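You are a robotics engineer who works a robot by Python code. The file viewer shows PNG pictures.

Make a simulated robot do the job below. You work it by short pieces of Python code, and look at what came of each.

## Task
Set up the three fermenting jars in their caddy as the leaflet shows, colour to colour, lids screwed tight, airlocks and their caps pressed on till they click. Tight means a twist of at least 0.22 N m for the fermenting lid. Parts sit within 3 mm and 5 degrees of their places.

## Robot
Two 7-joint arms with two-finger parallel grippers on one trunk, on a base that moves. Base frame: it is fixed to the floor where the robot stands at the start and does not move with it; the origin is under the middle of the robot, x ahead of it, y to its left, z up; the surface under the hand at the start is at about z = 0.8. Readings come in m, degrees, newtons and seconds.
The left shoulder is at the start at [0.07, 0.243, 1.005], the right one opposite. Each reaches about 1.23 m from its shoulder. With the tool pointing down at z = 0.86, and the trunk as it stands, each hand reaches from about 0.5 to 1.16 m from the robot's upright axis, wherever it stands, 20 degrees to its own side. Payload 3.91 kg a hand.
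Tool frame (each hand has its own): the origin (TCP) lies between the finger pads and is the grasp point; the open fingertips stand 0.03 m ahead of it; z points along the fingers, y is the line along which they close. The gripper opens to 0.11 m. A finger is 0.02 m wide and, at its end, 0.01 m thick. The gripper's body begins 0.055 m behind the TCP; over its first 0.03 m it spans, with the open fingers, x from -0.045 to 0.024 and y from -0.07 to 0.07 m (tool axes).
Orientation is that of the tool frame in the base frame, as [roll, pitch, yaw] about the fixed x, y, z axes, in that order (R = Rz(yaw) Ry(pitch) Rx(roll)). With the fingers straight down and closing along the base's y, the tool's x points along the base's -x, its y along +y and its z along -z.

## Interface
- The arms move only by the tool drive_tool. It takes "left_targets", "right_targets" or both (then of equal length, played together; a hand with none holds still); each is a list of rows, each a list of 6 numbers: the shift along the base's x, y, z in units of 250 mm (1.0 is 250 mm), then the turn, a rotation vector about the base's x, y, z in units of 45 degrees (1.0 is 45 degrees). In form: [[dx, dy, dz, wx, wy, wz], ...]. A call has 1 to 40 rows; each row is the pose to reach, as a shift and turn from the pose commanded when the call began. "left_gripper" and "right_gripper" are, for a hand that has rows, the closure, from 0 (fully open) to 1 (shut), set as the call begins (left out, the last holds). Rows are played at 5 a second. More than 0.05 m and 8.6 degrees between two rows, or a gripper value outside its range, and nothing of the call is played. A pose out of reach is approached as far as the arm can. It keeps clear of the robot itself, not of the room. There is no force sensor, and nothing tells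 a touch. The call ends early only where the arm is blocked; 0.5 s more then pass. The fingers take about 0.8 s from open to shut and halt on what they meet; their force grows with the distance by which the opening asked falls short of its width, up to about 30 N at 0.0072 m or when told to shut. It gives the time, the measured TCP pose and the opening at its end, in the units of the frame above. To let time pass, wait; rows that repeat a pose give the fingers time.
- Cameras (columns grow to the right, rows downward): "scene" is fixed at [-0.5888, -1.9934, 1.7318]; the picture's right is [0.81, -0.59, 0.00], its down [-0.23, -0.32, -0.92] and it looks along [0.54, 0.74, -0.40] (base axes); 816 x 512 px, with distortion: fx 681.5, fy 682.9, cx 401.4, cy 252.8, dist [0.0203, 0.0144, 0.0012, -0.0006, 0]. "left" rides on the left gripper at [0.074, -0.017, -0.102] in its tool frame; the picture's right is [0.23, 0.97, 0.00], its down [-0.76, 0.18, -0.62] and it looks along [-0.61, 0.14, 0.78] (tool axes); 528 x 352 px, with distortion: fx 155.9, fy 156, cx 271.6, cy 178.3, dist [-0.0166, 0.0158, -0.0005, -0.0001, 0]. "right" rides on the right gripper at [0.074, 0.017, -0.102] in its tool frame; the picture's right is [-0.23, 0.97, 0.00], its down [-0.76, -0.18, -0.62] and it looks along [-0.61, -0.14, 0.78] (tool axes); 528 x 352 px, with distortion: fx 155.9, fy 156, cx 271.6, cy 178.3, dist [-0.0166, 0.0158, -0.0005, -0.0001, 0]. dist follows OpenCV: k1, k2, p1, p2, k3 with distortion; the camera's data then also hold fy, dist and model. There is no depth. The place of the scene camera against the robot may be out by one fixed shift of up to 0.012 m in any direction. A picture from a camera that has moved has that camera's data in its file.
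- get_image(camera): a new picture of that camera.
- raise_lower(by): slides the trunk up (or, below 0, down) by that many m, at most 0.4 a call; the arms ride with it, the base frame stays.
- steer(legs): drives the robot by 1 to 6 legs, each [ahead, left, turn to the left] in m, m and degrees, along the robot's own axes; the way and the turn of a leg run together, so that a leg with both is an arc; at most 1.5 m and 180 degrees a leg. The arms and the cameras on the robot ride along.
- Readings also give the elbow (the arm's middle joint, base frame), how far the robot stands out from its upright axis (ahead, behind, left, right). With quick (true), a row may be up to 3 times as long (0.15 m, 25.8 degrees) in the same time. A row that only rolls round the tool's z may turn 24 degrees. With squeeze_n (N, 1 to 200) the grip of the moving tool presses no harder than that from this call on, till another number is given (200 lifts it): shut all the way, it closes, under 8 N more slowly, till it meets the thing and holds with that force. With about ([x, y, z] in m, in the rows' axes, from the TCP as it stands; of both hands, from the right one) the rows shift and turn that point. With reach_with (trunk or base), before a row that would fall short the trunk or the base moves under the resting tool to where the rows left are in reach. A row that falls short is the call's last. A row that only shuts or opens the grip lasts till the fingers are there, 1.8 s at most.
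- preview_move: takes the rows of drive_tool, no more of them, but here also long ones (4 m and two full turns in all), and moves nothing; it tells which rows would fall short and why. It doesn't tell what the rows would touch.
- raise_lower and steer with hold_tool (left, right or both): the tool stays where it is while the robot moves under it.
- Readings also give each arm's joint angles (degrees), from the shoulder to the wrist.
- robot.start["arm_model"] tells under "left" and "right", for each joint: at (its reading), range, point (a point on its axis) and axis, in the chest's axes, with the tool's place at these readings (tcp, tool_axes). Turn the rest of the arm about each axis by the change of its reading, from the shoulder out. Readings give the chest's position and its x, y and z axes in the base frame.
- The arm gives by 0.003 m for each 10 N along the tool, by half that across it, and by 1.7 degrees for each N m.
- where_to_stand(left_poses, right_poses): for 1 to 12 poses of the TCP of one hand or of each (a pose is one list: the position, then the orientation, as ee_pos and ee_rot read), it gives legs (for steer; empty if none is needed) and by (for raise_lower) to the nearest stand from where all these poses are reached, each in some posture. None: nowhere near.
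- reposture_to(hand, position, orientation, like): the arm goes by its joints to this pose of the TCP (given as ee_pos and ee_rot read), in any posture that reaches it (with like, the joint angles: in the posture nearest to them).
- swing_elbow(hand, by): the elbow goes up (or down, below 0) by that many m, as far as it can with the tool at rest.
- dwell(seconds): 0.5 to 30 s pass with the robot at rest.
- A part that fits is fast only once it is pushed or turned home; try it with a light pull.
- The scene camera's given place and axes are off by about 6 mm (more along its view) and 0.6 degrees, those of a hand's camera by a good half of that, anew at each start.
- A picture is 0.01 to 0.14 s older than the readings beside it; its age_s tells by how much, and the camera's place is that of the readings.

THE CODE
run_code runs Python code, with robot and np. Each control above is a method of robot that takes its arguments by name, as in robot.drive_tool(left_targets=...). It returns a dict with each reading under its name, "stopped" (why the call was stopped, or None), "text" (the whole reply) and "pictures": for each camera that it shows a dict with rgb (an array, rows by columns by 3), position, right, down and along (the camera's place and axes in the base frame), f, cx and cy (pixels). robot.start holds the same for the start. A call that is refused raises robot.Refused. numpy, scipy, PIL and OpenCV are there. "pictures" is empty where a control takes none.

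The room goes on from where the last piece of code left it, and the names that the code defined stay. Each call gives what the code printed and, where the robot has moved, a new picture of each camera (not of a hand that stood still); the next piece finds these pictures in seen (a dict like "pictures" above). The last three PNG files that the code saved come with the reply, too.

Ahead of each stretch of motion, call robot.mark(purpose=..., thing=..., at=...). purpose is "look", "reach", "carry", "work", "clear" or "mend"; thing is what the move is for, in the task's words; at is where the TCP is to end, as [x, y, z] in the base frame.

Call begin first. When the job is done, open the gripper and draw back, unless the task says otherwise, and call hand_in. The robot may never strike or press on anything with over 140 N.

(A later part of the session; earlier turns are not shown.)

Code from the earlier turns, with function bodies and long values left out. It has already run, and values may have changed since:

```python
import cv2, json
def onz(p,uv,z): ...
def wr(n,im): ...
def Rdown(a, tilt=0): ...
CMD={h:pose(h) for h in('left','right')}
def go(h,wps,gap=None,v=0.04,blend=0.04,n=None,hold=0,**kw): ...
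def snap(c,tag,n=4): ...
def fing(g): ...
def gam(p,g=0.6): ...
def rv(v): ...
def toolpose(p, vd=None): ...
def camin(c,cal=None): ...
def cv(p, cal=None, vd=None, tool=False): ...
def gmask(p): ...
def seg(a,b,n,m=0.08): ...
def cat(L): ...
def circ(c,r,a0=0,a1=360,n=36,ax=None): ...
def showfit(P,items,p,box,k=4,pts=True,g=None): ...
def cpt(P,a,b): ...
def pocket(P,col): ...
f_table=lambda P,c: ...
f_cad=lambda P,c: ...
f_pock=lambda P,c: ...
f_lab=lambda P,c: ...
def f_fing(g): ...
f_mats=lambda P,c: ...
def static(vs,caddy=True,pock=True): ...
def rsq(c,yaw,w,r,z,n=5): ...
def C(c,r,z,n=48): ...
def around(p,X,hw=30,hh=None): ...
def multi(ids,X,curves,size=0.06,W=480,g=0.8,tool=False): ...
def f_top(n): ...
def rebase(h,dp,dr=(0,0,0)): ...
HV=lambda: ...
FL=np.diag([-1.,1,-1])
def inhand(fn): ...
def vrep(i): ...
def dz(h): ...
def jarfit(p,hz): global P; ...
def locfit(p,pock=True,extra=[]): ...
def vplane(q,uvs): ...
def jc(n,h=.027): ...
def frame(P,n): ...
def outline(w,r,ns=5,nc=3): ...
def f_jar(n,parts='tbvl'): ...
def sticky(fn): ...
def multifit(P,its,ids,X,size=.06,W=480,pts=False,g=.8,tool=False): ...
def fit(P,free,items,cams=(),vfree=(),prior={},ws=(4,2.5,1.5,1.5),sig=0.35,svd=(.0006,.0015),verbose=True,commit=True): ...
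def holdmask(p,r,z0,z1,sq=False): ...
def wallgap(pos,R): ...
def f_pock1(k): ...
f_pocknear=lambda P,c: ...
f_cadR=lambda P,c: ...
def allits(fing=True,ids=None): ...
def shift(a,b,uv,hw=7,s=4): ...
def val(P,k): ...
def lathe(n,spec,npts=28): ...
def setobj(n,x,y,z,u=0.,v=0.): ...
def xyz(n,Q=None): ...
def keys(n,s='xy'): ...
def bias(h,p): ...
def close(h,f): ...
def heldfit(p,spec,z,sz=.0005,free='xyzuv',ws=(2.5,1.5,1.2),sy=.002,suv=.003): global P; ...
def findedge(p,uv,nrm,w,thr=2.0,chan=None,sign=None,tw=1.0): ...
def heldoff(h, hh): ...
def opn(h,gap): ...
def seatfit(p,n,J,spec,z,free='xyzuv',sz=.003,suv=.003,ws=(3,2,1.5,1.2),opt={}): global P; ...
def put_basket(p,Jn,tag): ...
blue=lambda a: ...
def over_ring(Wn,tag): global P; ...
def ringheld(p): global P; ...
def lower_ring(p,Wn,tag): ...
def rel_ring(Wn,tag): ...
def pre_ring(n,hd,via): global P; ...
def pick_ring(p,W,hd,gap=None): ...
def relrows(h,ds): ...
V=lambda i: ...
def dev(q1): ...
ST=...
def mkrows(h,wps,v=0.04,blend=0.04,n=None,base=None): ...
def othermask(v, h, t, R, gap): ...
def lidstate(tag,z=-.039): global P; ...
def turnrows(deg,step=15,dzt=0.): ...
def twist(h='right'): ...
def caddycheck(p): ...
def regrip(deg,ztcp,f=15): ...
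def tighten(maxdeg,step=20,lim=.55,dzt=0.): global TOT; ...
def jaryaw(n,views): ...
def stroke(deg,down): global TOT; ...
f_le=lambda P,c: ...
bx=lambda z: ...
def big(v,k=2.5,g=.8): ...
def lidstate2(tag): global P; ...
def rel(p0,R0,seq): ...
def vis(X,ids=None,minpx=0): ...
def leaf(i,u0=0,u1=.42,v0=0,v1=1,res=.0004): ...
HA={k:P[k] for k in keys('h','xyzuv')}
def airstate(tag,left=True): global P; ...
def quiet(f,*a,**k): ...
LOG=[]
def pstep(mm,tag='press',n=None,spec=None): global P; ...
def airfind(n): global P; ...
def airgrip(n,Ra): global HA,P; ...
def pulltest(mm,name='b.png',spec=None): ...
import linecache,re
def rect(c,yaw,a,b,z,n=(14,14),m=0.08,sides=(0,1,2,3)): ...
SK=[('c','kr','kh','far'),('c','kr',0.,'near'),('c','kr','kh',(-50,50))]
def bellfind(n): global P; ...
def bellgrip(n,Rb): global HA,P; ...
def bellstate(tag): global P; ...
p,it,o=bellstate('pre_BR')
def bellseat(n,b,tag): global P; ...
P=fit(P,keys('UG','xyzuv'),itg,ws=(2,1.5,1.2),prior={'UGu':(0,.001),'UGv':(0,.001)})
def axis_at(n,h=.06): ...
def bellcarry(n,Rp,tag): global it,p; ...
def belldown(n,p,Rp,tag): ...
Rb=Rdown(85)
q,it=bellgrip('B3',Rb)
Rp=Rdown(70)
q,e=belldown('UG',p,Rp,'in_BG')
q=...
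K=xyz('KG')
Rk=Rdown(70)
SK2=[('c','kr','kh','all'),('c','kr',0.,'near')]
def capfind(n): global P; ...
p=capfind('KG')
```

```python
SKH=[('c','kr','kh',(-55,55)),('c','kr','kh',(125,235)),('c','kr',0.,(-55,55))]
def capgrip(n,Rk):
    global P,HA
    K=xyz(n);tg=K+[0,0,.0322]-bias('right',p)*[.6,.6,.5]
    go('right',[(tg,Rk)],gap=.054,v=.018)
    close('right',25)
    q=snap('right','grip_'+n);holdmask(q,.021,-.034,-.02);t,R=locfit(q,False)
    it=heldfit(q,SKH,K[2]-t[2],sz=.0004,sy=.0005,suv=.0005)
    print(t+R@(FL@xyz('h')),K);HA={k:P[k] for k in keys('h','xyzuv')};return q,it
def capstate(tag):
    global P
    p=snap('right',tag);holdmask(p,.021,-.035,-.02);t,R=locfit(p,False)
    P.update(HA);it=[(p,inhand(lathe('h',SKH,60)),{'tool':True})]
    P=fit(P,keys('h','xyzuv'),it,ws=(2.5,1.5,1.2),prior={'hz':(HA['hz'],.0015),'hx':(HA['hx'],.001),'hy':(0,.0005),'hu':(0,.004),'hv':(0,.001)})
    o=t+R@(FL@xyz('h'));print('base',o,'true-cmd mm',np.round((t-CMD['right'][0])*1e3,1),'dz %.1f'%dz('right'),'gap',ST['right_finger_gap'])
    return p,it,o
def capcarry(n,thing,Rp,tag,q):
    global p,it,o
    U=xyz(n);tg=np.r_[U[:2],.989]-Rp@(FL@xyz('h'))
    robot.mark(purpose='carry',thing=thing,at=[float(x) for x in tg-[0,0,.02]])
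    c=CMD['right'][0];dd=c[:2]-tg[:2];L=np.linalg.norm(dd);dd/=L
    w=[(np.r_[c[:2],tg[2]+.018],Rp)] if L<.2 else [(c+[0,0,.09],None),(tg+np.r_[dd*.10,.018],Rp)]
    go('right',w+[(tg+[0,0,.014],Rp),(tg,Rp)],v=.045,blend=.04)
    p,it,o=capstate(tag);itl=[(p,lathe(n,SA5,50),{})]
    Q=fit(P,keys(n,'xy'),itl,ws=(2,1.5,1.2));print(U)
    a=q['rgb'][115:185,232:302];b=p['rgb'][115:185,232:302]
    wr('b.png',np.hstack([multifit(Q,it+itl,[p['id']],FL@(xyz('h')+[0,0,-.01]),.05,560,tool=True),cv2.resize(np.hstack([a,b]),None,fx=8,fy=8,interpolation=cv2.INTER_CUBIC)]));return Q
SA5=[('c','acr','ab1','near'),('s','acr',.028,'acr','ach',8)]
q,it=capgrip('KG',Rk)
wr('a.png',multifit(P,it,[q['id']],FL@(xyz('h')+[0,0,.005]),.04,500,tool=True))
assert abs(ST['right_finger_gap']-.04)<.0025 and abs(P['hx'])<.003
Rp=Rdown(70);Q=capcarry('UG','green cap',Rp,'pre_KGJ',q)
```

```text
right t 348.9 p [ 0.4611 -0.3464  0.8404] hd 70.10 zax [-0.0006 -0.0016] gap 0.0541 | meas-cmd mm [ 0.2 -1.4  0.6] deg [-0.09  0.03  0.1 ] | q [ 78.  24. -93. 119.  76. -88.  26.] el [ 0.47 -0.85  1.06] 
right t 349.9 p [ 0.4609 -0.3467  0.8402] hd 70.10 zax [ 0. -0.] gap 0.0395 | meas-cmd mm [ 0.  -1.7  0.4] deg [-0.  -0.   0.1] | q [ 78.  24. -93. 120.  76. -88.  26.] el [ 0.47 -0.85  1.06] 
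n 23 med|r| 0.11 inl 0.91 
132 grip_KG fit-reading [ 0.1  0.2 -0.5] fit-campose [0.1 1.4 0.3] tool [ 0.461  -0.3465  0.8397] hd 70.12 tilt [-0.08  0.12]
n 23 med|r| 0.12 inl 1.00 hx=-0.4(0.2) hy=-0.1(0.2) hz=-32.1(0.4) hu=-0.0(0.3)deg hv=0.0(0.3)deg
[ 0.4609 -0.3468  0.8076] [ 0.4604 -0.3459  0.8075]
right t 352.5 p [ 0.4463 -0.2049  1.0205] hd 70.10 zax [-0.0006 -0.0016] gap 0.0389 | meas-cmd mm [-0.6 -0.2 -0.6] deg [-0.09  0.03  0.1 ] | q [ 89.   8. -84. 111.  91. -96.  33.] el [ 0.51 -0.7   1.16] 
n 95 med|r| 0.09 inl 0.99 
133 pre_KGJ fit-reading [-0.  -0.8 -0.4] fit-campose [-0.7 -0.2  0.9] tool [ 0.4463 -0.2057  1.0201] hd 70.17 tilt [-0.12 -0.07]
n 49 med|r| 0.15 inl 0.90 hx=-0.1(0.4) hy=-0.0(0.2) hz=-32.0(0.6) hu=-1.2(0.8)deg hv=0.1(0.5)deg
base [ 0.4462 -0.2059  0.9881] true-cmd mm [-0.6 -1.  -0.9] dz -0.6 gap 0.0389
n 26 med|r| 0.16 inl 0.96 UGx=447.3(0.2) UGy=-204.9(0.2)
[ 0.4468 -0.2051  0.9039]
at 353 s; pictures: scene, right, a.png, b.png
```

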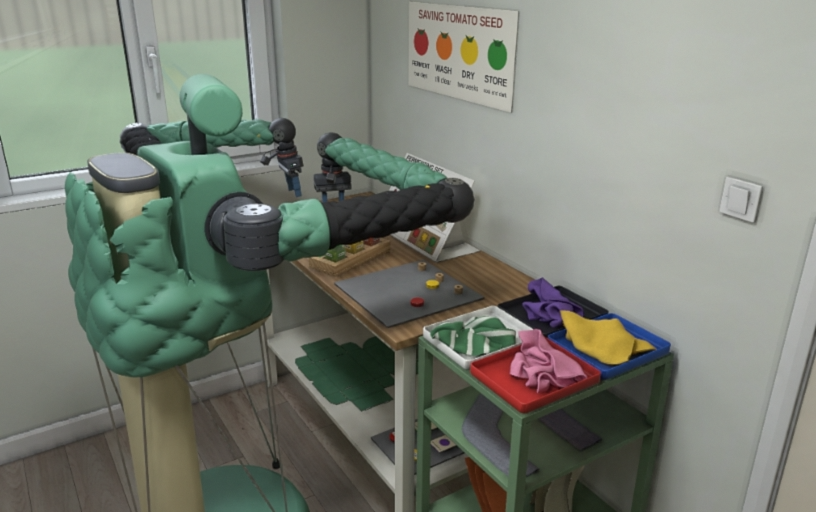

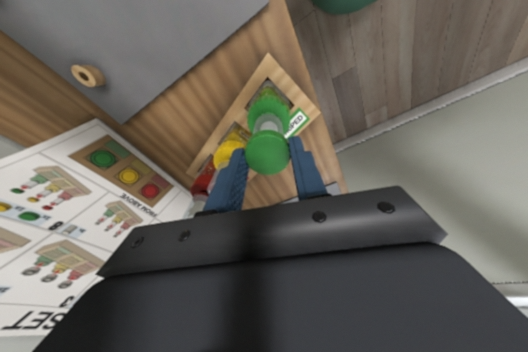

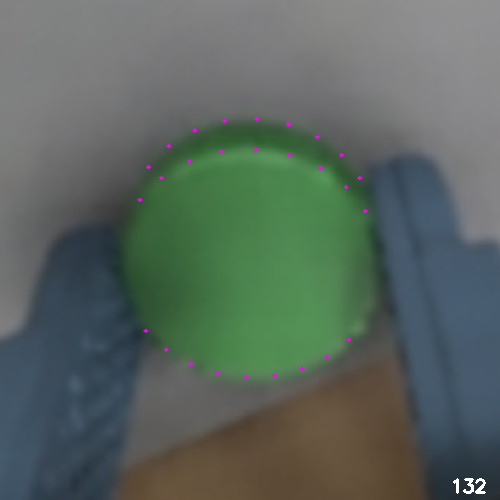

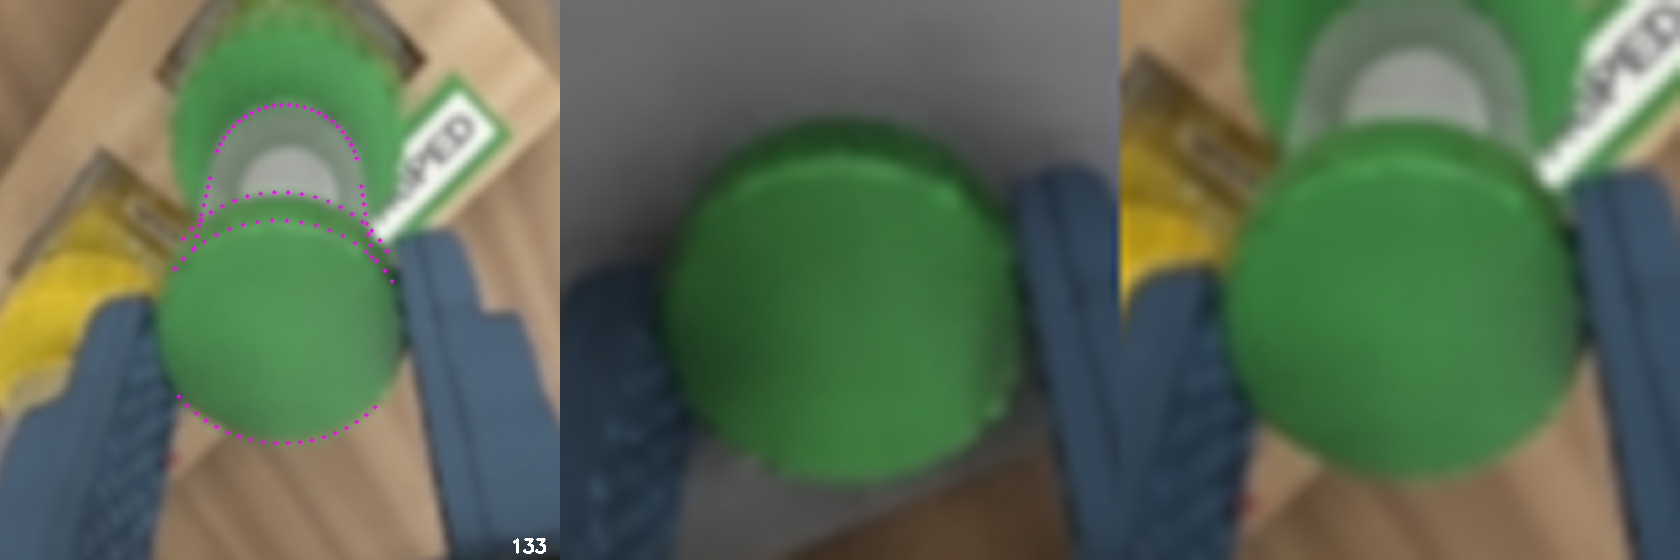

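```python
P.update(UGx=.4470,UGy=-.2050)
def capdown(n,p,tag):
    t,R=toolpose(p);U=xyz(n);o=t+R@(FL@np.array([(HA['hx']+P['hx'])/2,0,HA['hz']]));d=(U[:2]-o[:2])*.8;print('shift',d*1e3)
    c=CMD['right'][0];zt=U[2]+P['ach']-.0045-HA['hz']-c[2]
    go('right',[(c+np.r_[d,-.007],None),(c+np.r_[d,zt],None)],v=.006,blend=.002,squeeze_n=30)
    q,it,o=capstate(tag);print('axis',U,'off %.1f'%(np.linalg.norm(o[:2]-U[:2])*1e3));return q,it,o
q,it,o=capdown('UG',p,'on_KG')
pl=snap('left','on_KGL');locfit(pl,False);setobj('A',*o)
wr('b.png',np.hstack([multifit(P,it+[(q,lathe('UG',SA5,36),{})],[q['id']],FL@(xyz('h')+[0,0,0]),.05,700,tool=True),multifit(P,[(pl,lathe('A',SK,36),{}),(pl,lathe('UG',SA5,36),{})],[pl['id']],o,.05,700)]))
```

```text
shift [0.6956 0.7802]
right t 354.0 p [ 0.4474 -0.2049  1.0024] hd 70.10 zax [-0.0012 -0.0033] gap 0.0386 | meas-cmd mm [-0.2 -0.9 -2. ] deg [-0.19  0.07  0.1 ] | q [ 88.   8. -85. 111.  90. -95.  32.] el [ 0.51 -0.7   1.15] 
n 93 med|r| 0.09 inl 1.00 
134 on_KG fit-reading [-0.1  0.6  1.6] fit-campose [-1.7  0.8  0.3] tool [ 0.4473 -0.2043  1.004 ] hd 70.17 tilt [-0.15 -0.17]
n 45 med|r| 0.10 inl 0.96 hx=-0.1(0.4) hy=-0.0(0.2) hz=-32.1(0.7) hu=-1.2(0.8)deg hv=0.0(0.5)deg
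base [ 0.4472 -0.2045  0.9719] true-cmd mm [-0.3 -0.3 -0.5] dz -2.0 gap 0.0386
axis [ 0.447  -0.205   0.9039] off 0.5
n 199 med|r| 0.14 inl 0.86 
135 on_KGL fit-reading [-1.4  0.1  0.7] fit-campose [-0.1  1.3 -0.2] tool [0.4296 0.0304 1.03  ] hd -9.92 tilt [ 7.88 -1.49]
at 354 s; pictures: scene, right, b.png
```

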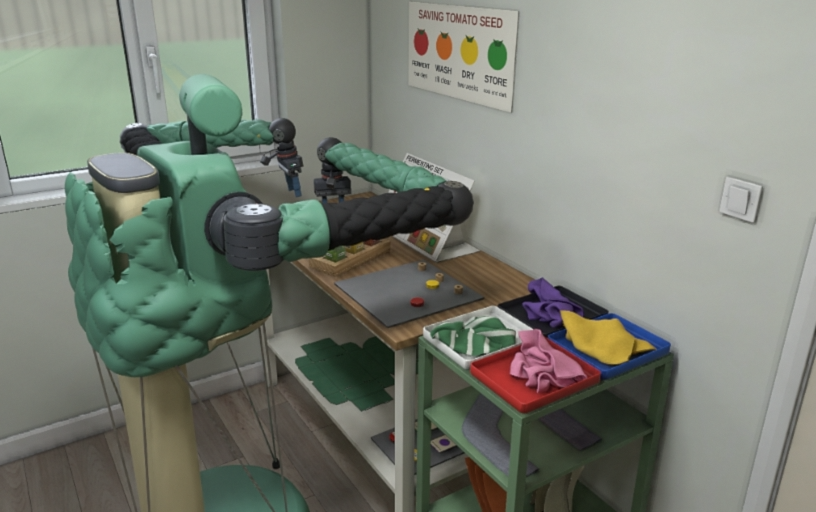

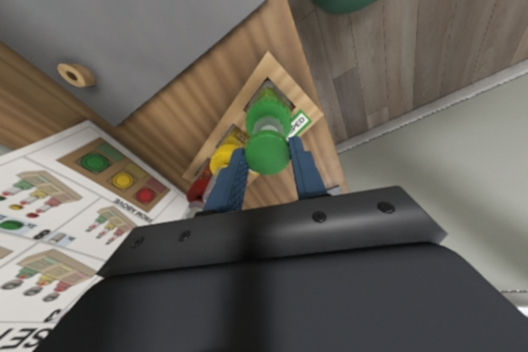

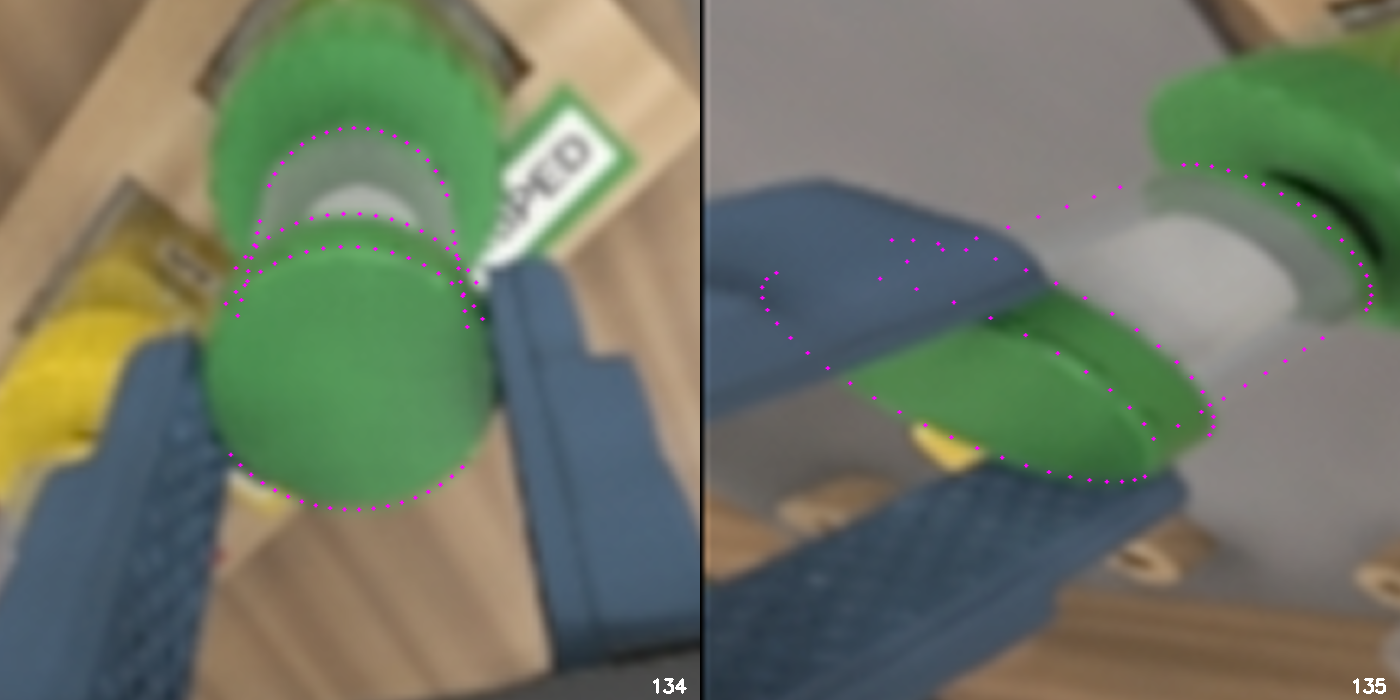

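```python
HA.update(hx=-.0002,hy=0.,hu=np.radians(-.8)/10,hv=0.)
robot.mark(purpose='work',thing='green cap',at=[float(x) for x in CMD['right'][0]-[0,0,.004]])
for mm in(4,2.5,2.5,2.5,2):
    p,it,g=pstep(mm,spec=SKH)
    if g>6: break
wr('a.png',multifit(P,it,[p['id']],FL@(xyz('h')+[0,0,0]),.05,700,tool=True))
```

```text
id 136 cmd z 1.0004 give read -0.2 seen -0.4 in hand [ -0.2   0.1 -32.1] part [ 0.4469 -0.2053  0.9679] gap 0.0386
id 137 cmd z 0.9979 give read 0.3 seen 1.1 in hand [ -0.1   0.1 -32.2] part [ 0.4467 -0.2048  0.9668] gap 0.0386
id 138 cmd z 0.9954 give read 2.7 seen 3.4 in hand [ -0.2   0.  -32. ] part [ 0.4467 -0.205   0.9668] gap 0.0386
id 139 cmd z 0.9929 give read 5.2 seen 5.9 in hand [ -0.1   0.1 -32.1] part [ 0.4467 -0.2049  0.9667] gap 0.0386
id 140 cmd z 0.9909 give read 7.2 seen 7.8 in hand [ -0.2   0.  -32.2] part [ 0.4468 -0.2051  0.9666] gap 0.0386
at 356 s; pictures: scene, right, a.png
```

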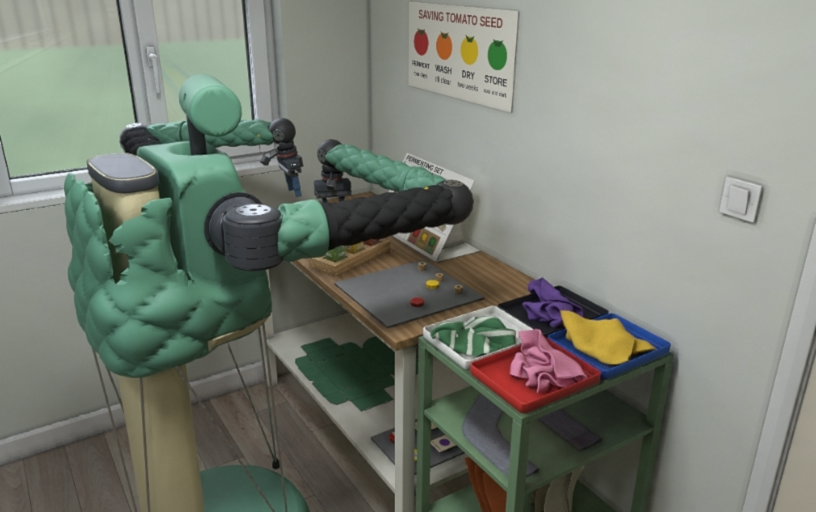

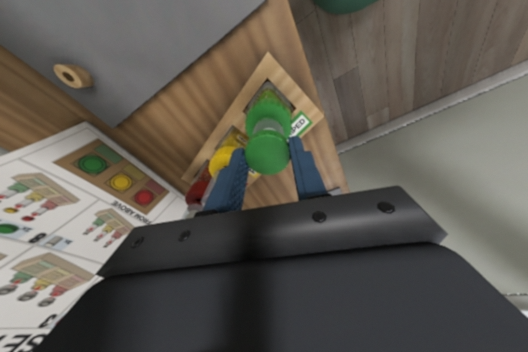

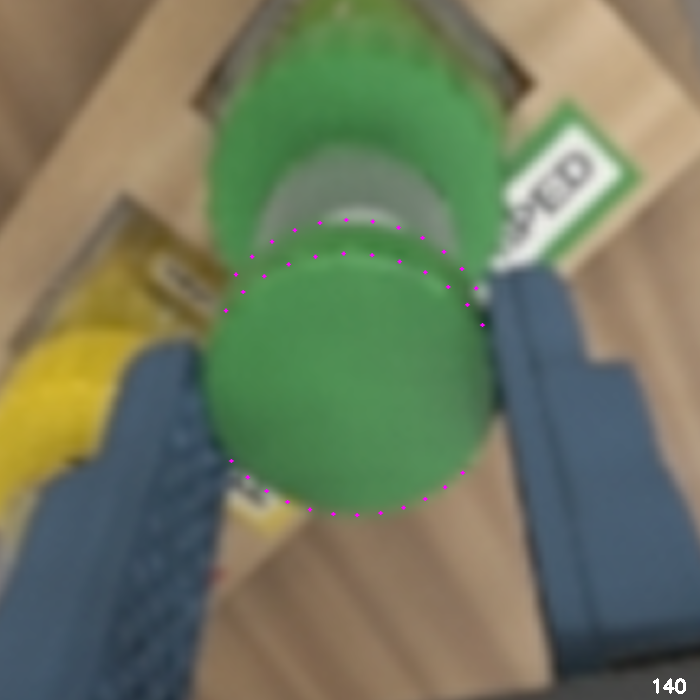

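```python
p=pulltest(10.6,spec=SKH)
```

```text
id 141 cmd z 1.0015 give read -1.2 seen -0.8 in hand [ -0.2   0.  -32.1] part [ 0.4471 -0.205   0.9687] gap 0.0386
at 357 s; pictures: scene, b.png
```

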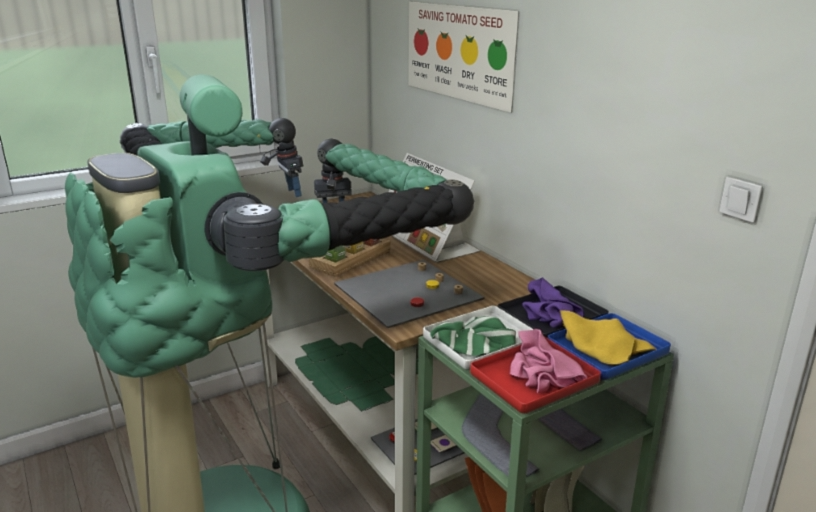

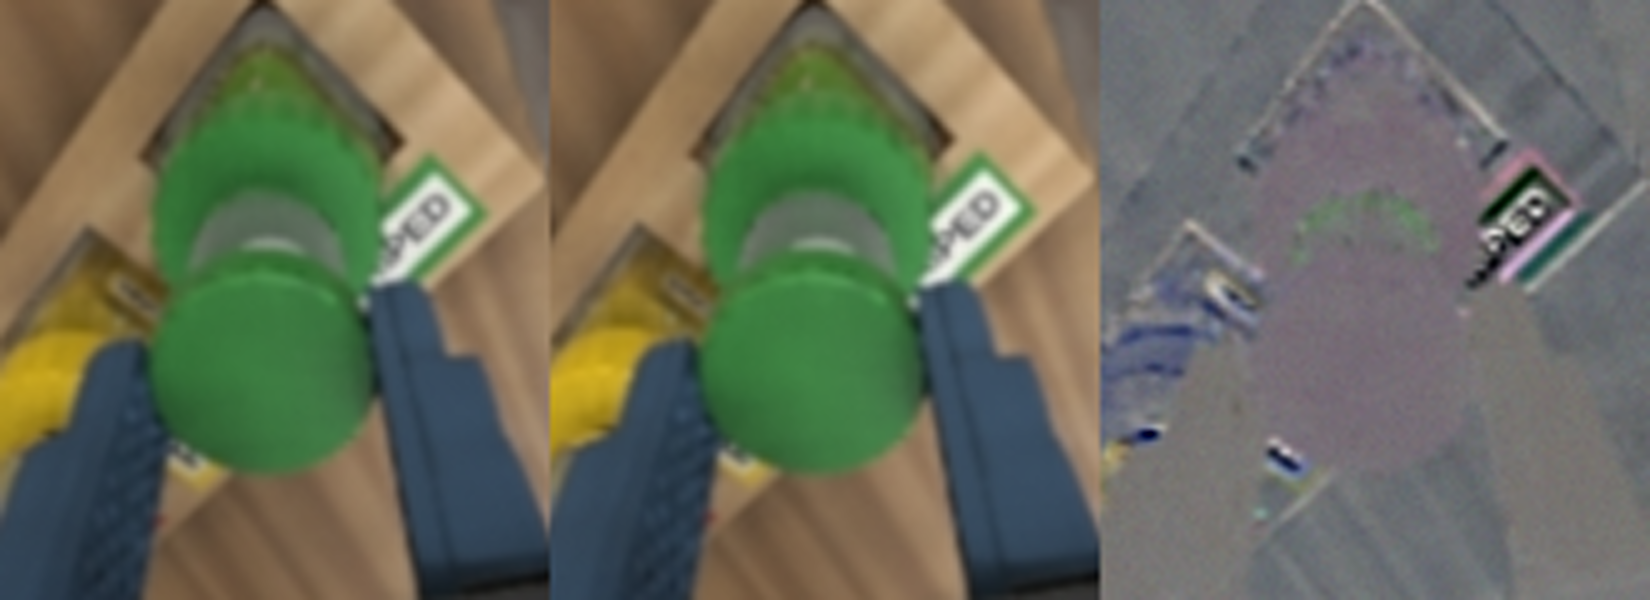

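```python
pl2=snap('left','pull_KGL')
A_=pl['rgb'].astype(float);B_=pl2['rgb'].astype(float);B_*=A_.mean((0,1))/B_.mean((0,1))
wr('c.png',cv2.resize(np.hstack([pl['rgb'][50:200,0:200],np.clip(128+3*(A_-B_),0,255).astype(np.uint8)[50:200,0:200]]),None,fx=4,fy=4,interpolation=cv2.INTER_CUBIC))
```

```text
at 357 s; pictures: c.png
```

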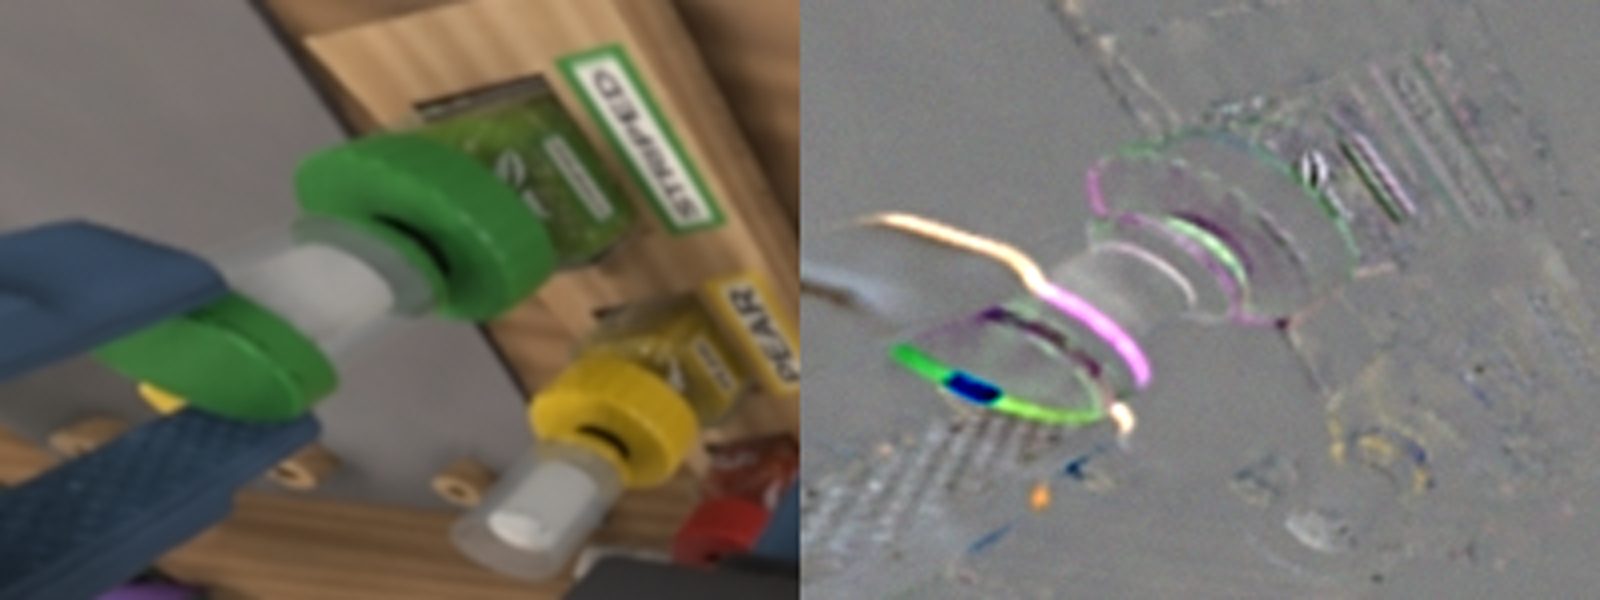

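```python
print([onz(V(98),uv,.8275) for uv in((348,50),(377,129),(397,177))])
go('right',[(CMD['right'][0]+[0,0,-.0038],None)],n=1)
robot.mark(purpose='clear',thing='green cap',at=[float(x) for x in CMD['right'][0]+[0,0,.03]])
opn('right',.058)
K=xyz('KY');Rk=Rdown(40)
robot.mark(purpose='reach',thing='yellow cap',at=[float(x) for x in K+[0,0,.032]])
go('right',[(CMD['right'][0]+[0,0,.045],None),(CMD['right'][0]+[.03,-.08,.04],None),(K+[-.02,.04,.125],Rk),(K+[0,0,.064],Rk)],v=.045,blend=.03)
p=capfind('KY')
```

```text
Traceback (most recent call last):
  File "code156", line 1, in <module>
    print([onz(V(98),uv,.8275) for uv in((348,50),(377,129),(397,177))])
           ~~~^^^^^^^^^^^^^^^^
  File "code2", line 22, in onz
    d=ray(p,uv); t=(z-p['position'][2])/d[...,2]; return p['position']+d*np.asarray(t)[...,None]
  File "code2", line 18, in ray
    n=cv2.undistortPointsIter(np.array(uv,float).reshape(-1,1,2),K(p),np.array(p['dist'],float),None,None,(3,100,1e-9)).reshape(-1,2)
                                                                 ~^^^
TypeError: 'numpy.ndarray' object is not callable
at 357 s; pictures: none, as the robot has not moved
```

```python
defs={}
for k_ in sorted([k_ for k_ in linecache.cache if re.fullmatch(r'code\d+',k_)],key=lambda s_:int(s_[4:])):
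    src=''.join(linecache.getlines(k_))
    for m_ in re.finditer(r'^def (\w+)\(.*\n(?:[ \t]+.*\n)*',src,re.M): defs[m_.group(1)]=m_.group(0)
    for m_ in re.finditer(r'^(\w+)=lambda.*\n',src,re.M): defs[m_.group(1)]=m_.group(0)
bad=[n_ for n_ in defs if not callable(globals().get(n_))];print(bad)
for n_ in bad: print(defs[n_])
```

```text
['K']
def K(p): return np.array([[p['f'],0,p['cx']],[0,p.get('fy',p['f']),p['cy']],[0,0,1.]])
at 357 s; pictures: none, as the robot has not moved
```

```python
exec(defs['K'])
print([onz(V(98),uv,.8275) for uv in((348,50),(377,129),(397,177))])
go('right',[(CMD['right'][0]+[0,0,-.0038],None)],n=1)
robot.mark(purpose='clear',thing='green cap',at=[float(x) for x in CMD['right'][0]+[0,0,.03]])
opn('right',.058)
KP=xyz('KY');Rk=Rdown(40)
robot.mark(purpose='reach',thing='yellow cap',at=[float(x) for x in KP+[0,0,.032]])
go('right',[(CMD['right'][0]+[0,0,.045],None),(CMD['right'][0]+[.03,-.08,.04],None),(KP+[-.02,.04,.125],Rk),(KP+[0,0,.064],Rk)],v=.045,blend=.03)
p=capfind('KY')
```

```text
[array([ 0.6487, -0.5937,  0.8275]), array([ 0.6572, -0.4993,  0.8275]), array([ 0.6634, -0.4015,  0.8275])]
right t 358.0 p [ 0.4476 -0.2059  0.9999] hd 70.20 zax [-0.0051 -0.0037] gap 0.0386 | meas-cmd mm [ 0.  -1.9  2.2] deg [-0.21  0.29  0.2 ] | q [ 89.   8. -86. 111.  90. -94.  32.] el [ 0.51 -0.71  1.16] 
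right t 362.5 p [ 0.6126 -0.5126  0.8702] hd 39.90 zax [-0.0009  0.0038] gap 0.0578 | meas-cmd mm [-0.3 -0.7 -1.3] deg [ 0.22  0.05 -0.1 ] | q [ 80.  39. -88. 110.  81. -88.  31.] el [ 0.41 -0.97  1.09] 
n 51 med|r| 0.10 inl 0.88 
143 pre_KY fit-reading [0.1 0.9 0.8] fit-campose [-0.2  0.6  0.6] tool [ 0.6127 -0.5117  0.871 ] hd 39.88 tilt [-0.17  0.19]
n 55 med|r| 0.18 inl 0.93 KYx=612.9(0.1) KYy=-511.8(0.2)
[ 0.6129 -0.5119  0.8075] [ 0.6129 -0.5118  0.8075] bias [-0.0002  0.0003 -0.0005]
at 362 s; pictures: scene, right, a.png
```

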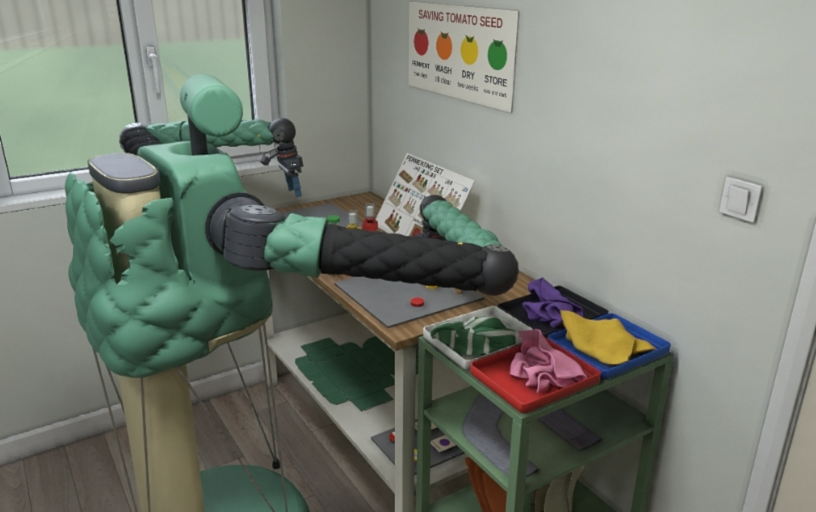

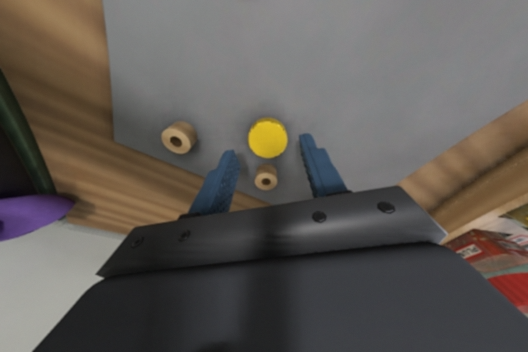

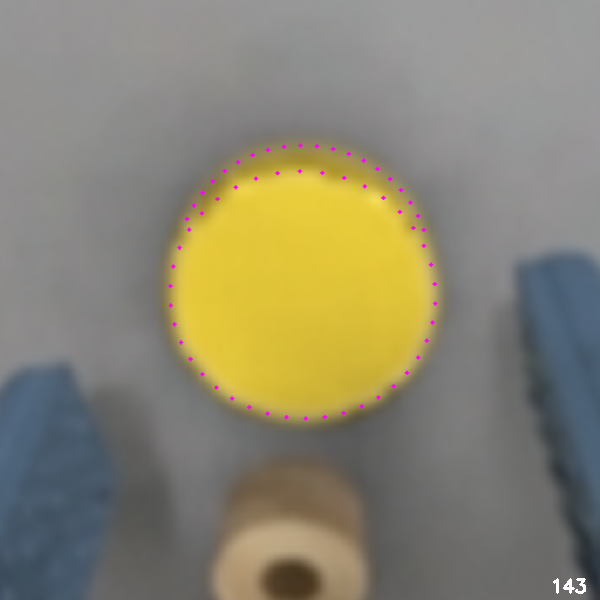

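```python
q,it=capgrip('KY',Rk)
wr('a.png',multifit(P,it,[q['id']],FL@(xyz('h')+[0,0,.005]),.04,500,tool=True))
assert abs(ST['right_finger_gap']-.04)<.0025 and abs(P['hx'])<.003
Rp=Rdown(50);Q=capcarry('UY','yellow cap',Rp,'pre_KYJ',q)
```

```text
right t 363.7 p [ 0.6129 -0.5124  0.8399] hd 39.90 zax [0.0002 0.0025] gap 0.0536 | meas-cmd mm [-0.1 -0.4 -0. ] deg [ 0.14 -0.01 -0.1 ] | q [ 78.  39. -89. 109.  79. -86.  31.] el [ 0.4  -0.97  1.07] 
right t 364.7 p [ 0.6136 -0.5125  0.8404] hd 39.90 zax [-0.0049  0.0004] gap 0.0392 | meas-cmd mm [ 0.6 -0.5  0.5] deg [ 0.02  0.28 -0.1 ] | q [ 78.  39. -89. 109.  79. -86.  31.] el [ 0.41 -0.97  1.07] 
n 33 med|r| 0.11 inl 0.94 
144 grip_KY fit-reading [ 0.2  0.7 -1.1] fit-campose [-0.2  0.5 -1.4] tool [ 0.6138 -0.5118  0.8393] hd 39.91 tilt [-0.34  0.05]
n 22 med|r| 0.15 inl 0.95 hx=-0.4(0.2) hy=0.0(0.2) hz=-31.8(0.4) hu=-0.1(0.3)deg hv=0.0(0.3)deg
[ 0.6133 -0.512   0.8075] [ 0.6129 -0.5118  0.8075]
right t 367.9 p [ 0.5321 -0.1832  1.02  ] hd 50.10 zax [0.0011 0.0013] gap 0.0392 | meas-cmd mm [ 0.  -0.1 -0.8] deg [ 0.08 -0.06  0.1 ] | q [ 89.   7. -84. 100.  90. -96.  43.] el [ 0.51 -0.68  1.17] 
n 127 med|r| 0.12 inl 0.94 
145 pre_KYJ fit-reading [-0.1 -0.3  0.5] fit-campose [-0.5  0.7  0.4] tool [ 0.532  -0.1835  1.0205] hd 50.17 tilt [0.09 0.12]
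n 47 med|r| 0.13 inl 0.91 hx=-0.3(0.4) hy=0.0(0.2) hz=-31.7(0.7) hu=-0.7(0.8)deg hv=-0.1(0.5)deg
base [ 0.5318 -0.1836  0.9888] true-cmd mm [-0.1 -0.4 -0.3] dz -0.8 gap 0.0392
n 27 med|r| 0.28 inl 0.93 UYx=532.6(0.2) UYy=-183.1(0.3)
[ 0.5318 -0.1834  0.9043]
at 368 s; pictures: scene, right, a.png, b.png
```

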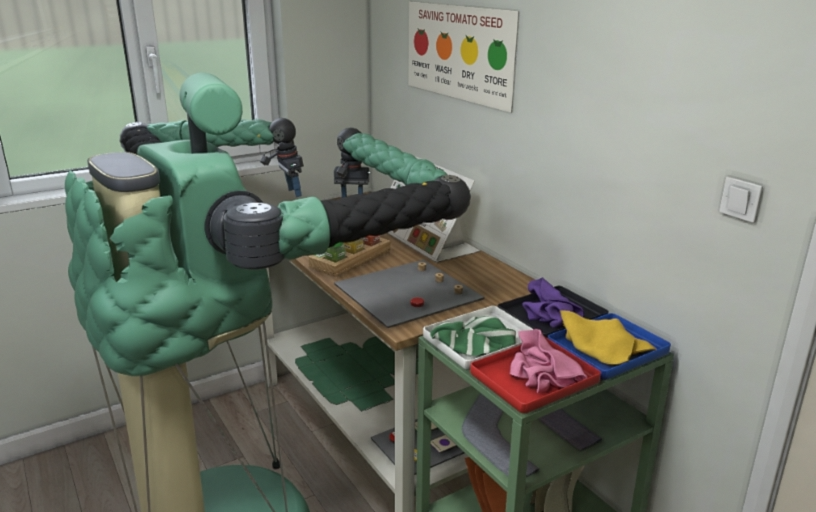

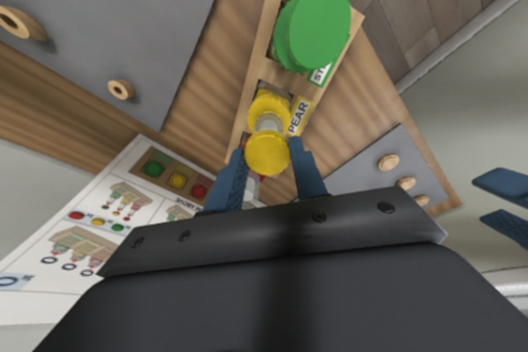

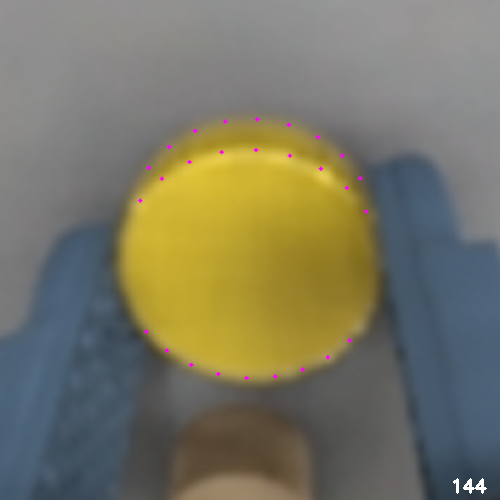

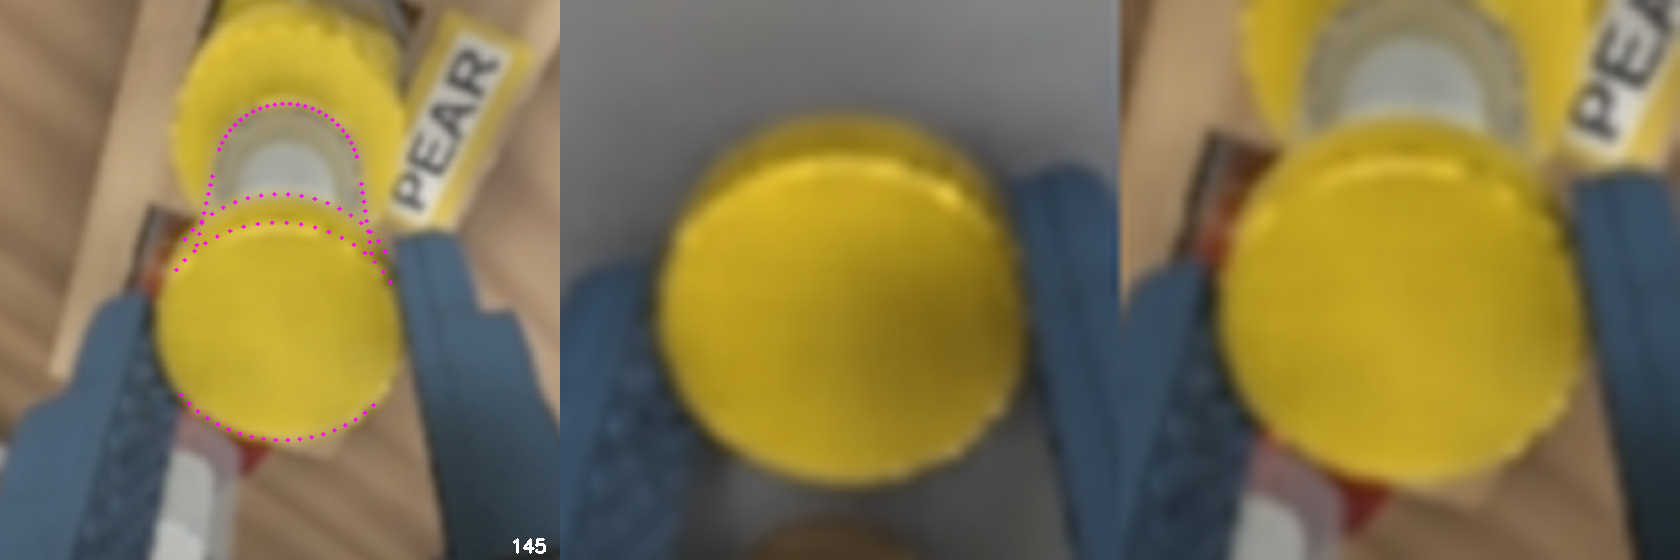

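```python
P.update(UYx=.5319,UYy=-.1834)
q,it,o=capdown('UY',p,'on_KY')
t,R=toolpose(q)
assert t[2]-CMD['right'][0][2]<.0009 and abs(P['hu'])<np.radians(3)/10 and o[2]<.9738
HA.update(hx=P['hx'],hy=0.,hu=np.radians(-.8)/10,hv=0.)
robot.mark(purpose='work',thing='yellow cap',at=[float(x) for x in CMD['right'][0]-[0,0,.005]])
p,it,g=pstep((CMD['right'][0][2]-(.9670-HA['hz']-.0068))*1e3,n=4,spec=SKH)
pl=snap('left','press_KYL')
if g>5 and LOG[-1][3]<.9680:
    p=pulltest(g+2.8,spec=SKH)
    pl2=snap('left','pull_KYL')
    A_=pl['rgb'].astype(float);B_=pl2['rgb'].astype(float);B_*=A_.mean((0,1))/B_.mean((0,1))
    wr('c.png',cv2.resize(np.hstack([pl['rgb'][50:200,0:200],np.clip(128+3*(A_-B_),0,255).astype(np.uint8)[50:200,0:200]]),None,fx=4,fy=4,interpolation=cv2.INTER_CUBIC))
```

```text
shift [0.0765 0.2319]
right t 369.1 p [ 0.532  -0.1846  1.0052] hd 50.10 zax [ 0. -0.] gap 0.0391 | meas-cmd mm [-0.2 -1.7  0.6] deg [-0.  -0.   0.1] | q [ 88.   7. -85. 100.  88. -95.  43.] el [ 0.51 -0.69  1.16] 
n 133 med|r| 0.09 inl 0.95 
146 on_KY fit-reading [ 0.2  1.  -0.9] fit-campose [-1.   0.8  0.9] tool [ 0.5322 -0.1836  1.0043] hd 50.18 tilt [0.04 0.07]
n 48 med|r| 0.09 inl 0.90 hx=-0.3(0.4) hy=0.0(0.2) hz=-31.8(0.7) hu=-0.6(0.8)deg hv=-0.1(0.5)deg
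base [ 0.532  -0.1838  0.9725] true-cmd mm [ 0.1 -0.7 -0.3] dz 0.6 gap 0.0391
axis [ 0.5319 -0.1834  0.9043] off 0.4
id 147 cmd z 0.9920 give read 6.4 seen 6.6 in hand [ -0.1  -0.  -31.9] part [ 0.5313 -0.1831  0.9667] gap 0.0391
id 149 cmd z 1.0014 give read -1.3 seen -1.0 in hand [ -0.1  -0.1 -31.9] part [ 0.5316 -0.1833  0.9685] gap 0.0391
at 371 s; pictures: scene, right, b.png, c.png
```

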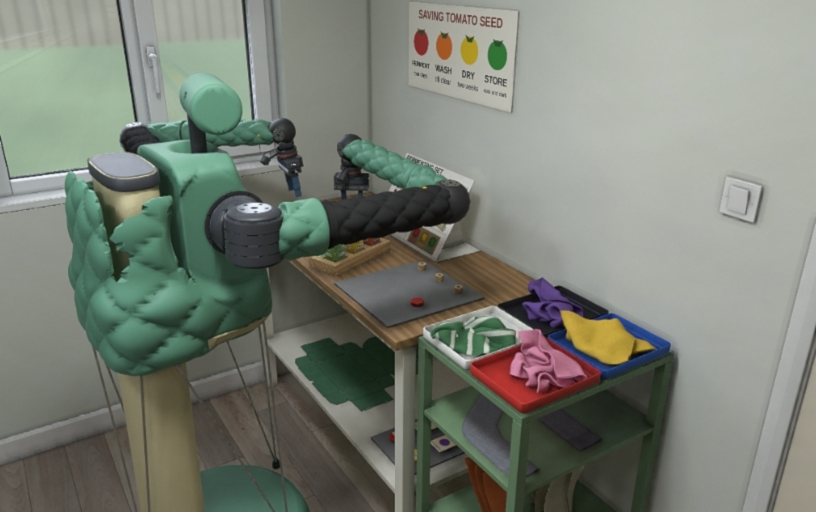

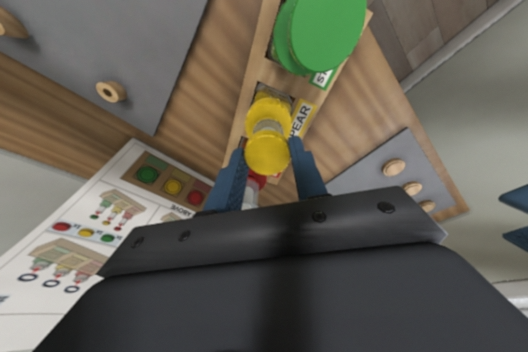

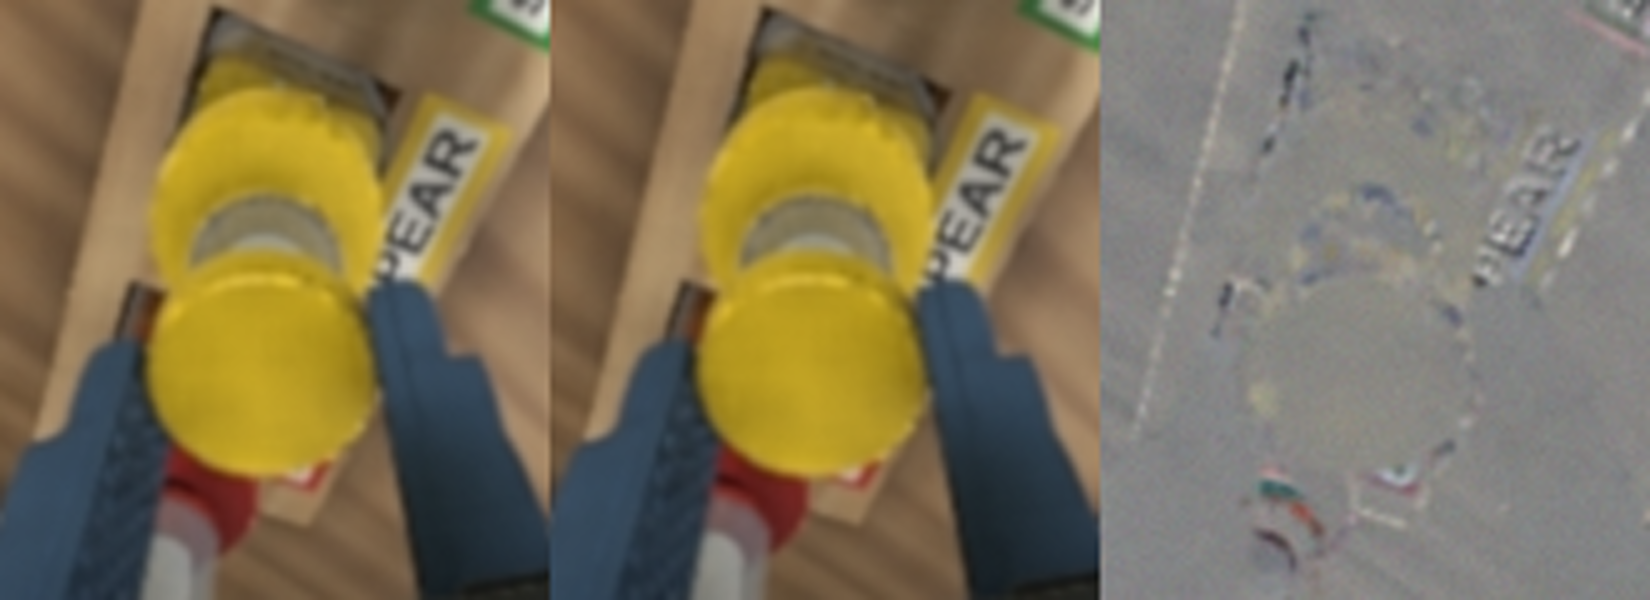

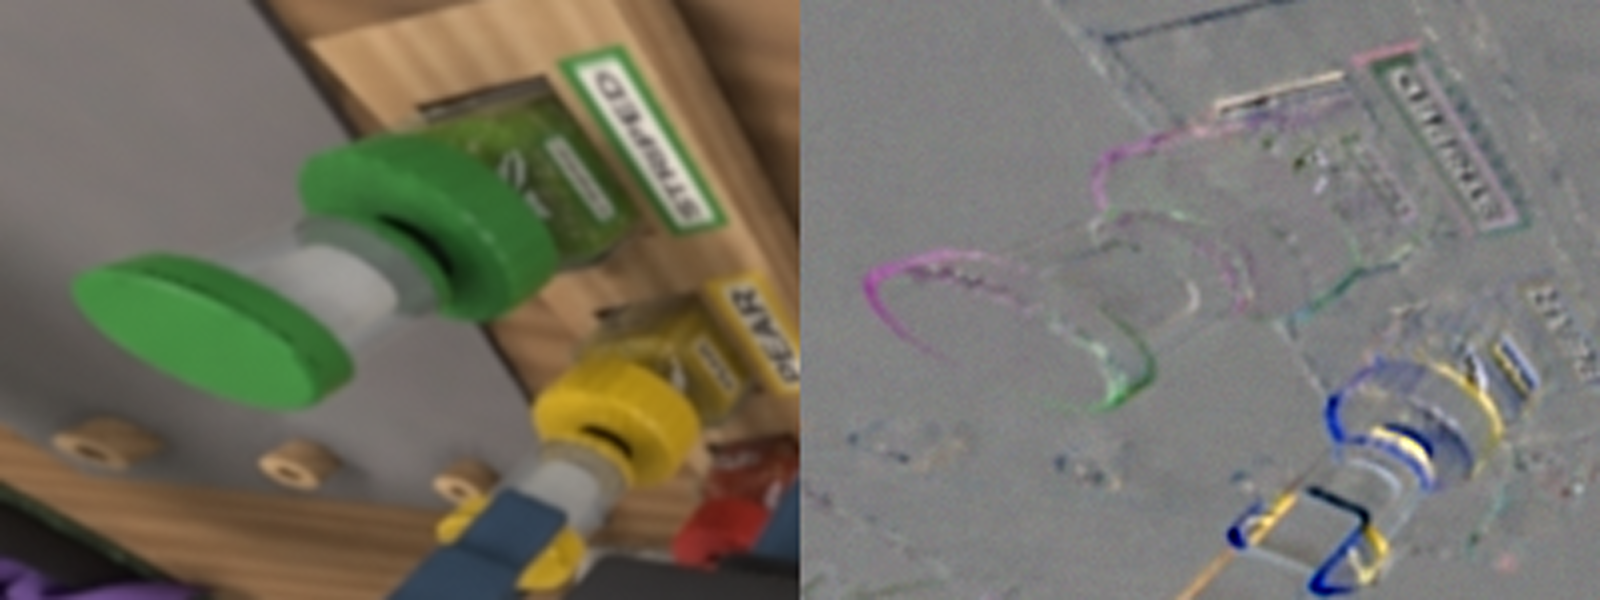

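```python
for v in(pl,pl2): quiet(locfit,v,False);caddycheck(v)
go('right',[(CMD['right'][0]+[0,0,-.0036],None)],n=1)
robot.mark(purpose='clear',thing='yellow cap',at=[float(x) for x in CMD['right'][0]+[0,0,.03]])
opn('right',.058)
KP=xyz('KR');Rk=Rdown(55)
robot.mark(purpose='reach',thing='red cap',at=[float(x) for x in KP+[0,0,.032]])
go('right',[(CMD['right'][0]+[0,0,.045],None),(CMD['right'][0]+[0,-.08,.04],None),(KP+[.003,.045,.125],Rk),(KP+[0,0,.064],Rk)],v=.045,blend=.03)
p=capfind('KR')
```

```text
caddy shift mm [0.  0.1] turn -0.11
caddy shift mm [-0.  -0.1] turn -0.13
right t 371.6 p [ 0.5318 -0.1818  0.9986] hd 50.10 zax [ 0.0013 -0.0011] gap 0.0391 | meas-cmd mm [-0.4  1.1  0.8] deg [-0.06 -0.08  0.1 ] | q [ 88.   7. -85. 100.  88. -95.  43.] el [ 0.51 -0.69  1.15] 
right t 375.3 p [ 0.5022 -0.5818  0.871 ] hd 54.90 zax [-0.001  -0.0014] gap 0.0582 | meas-cmd mm [ 0.4 -1.4 -0.5] deg [-0.08  0.06 -0.1 ] | q [ 78.  51. -89. 126.  79. -88.  21.] el [ 0.34 -1.06  1.09] 
n 74 med|r| 0.19 inl 0.93 
151 pre_KR fit-reading [-0.1  0.4  0.1] fit-campose [ 0.1 -0.6  0.4] tool [ 0.5021 -0.5814  0.8711] hd 54.89 tilt [-0.12  0.01]
n 60 med|r| 0.13 inl 0.88 KRx=501.6(0.1) KRy=-580.6(0.1)
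[ 0.5018 -0.5804  0.8075] [ 0.5016 -0.5806  0.8075] bias [ 0.0003 -0.0009 -0.0004]
at 375 s; pictures: scene, right, a.png
```

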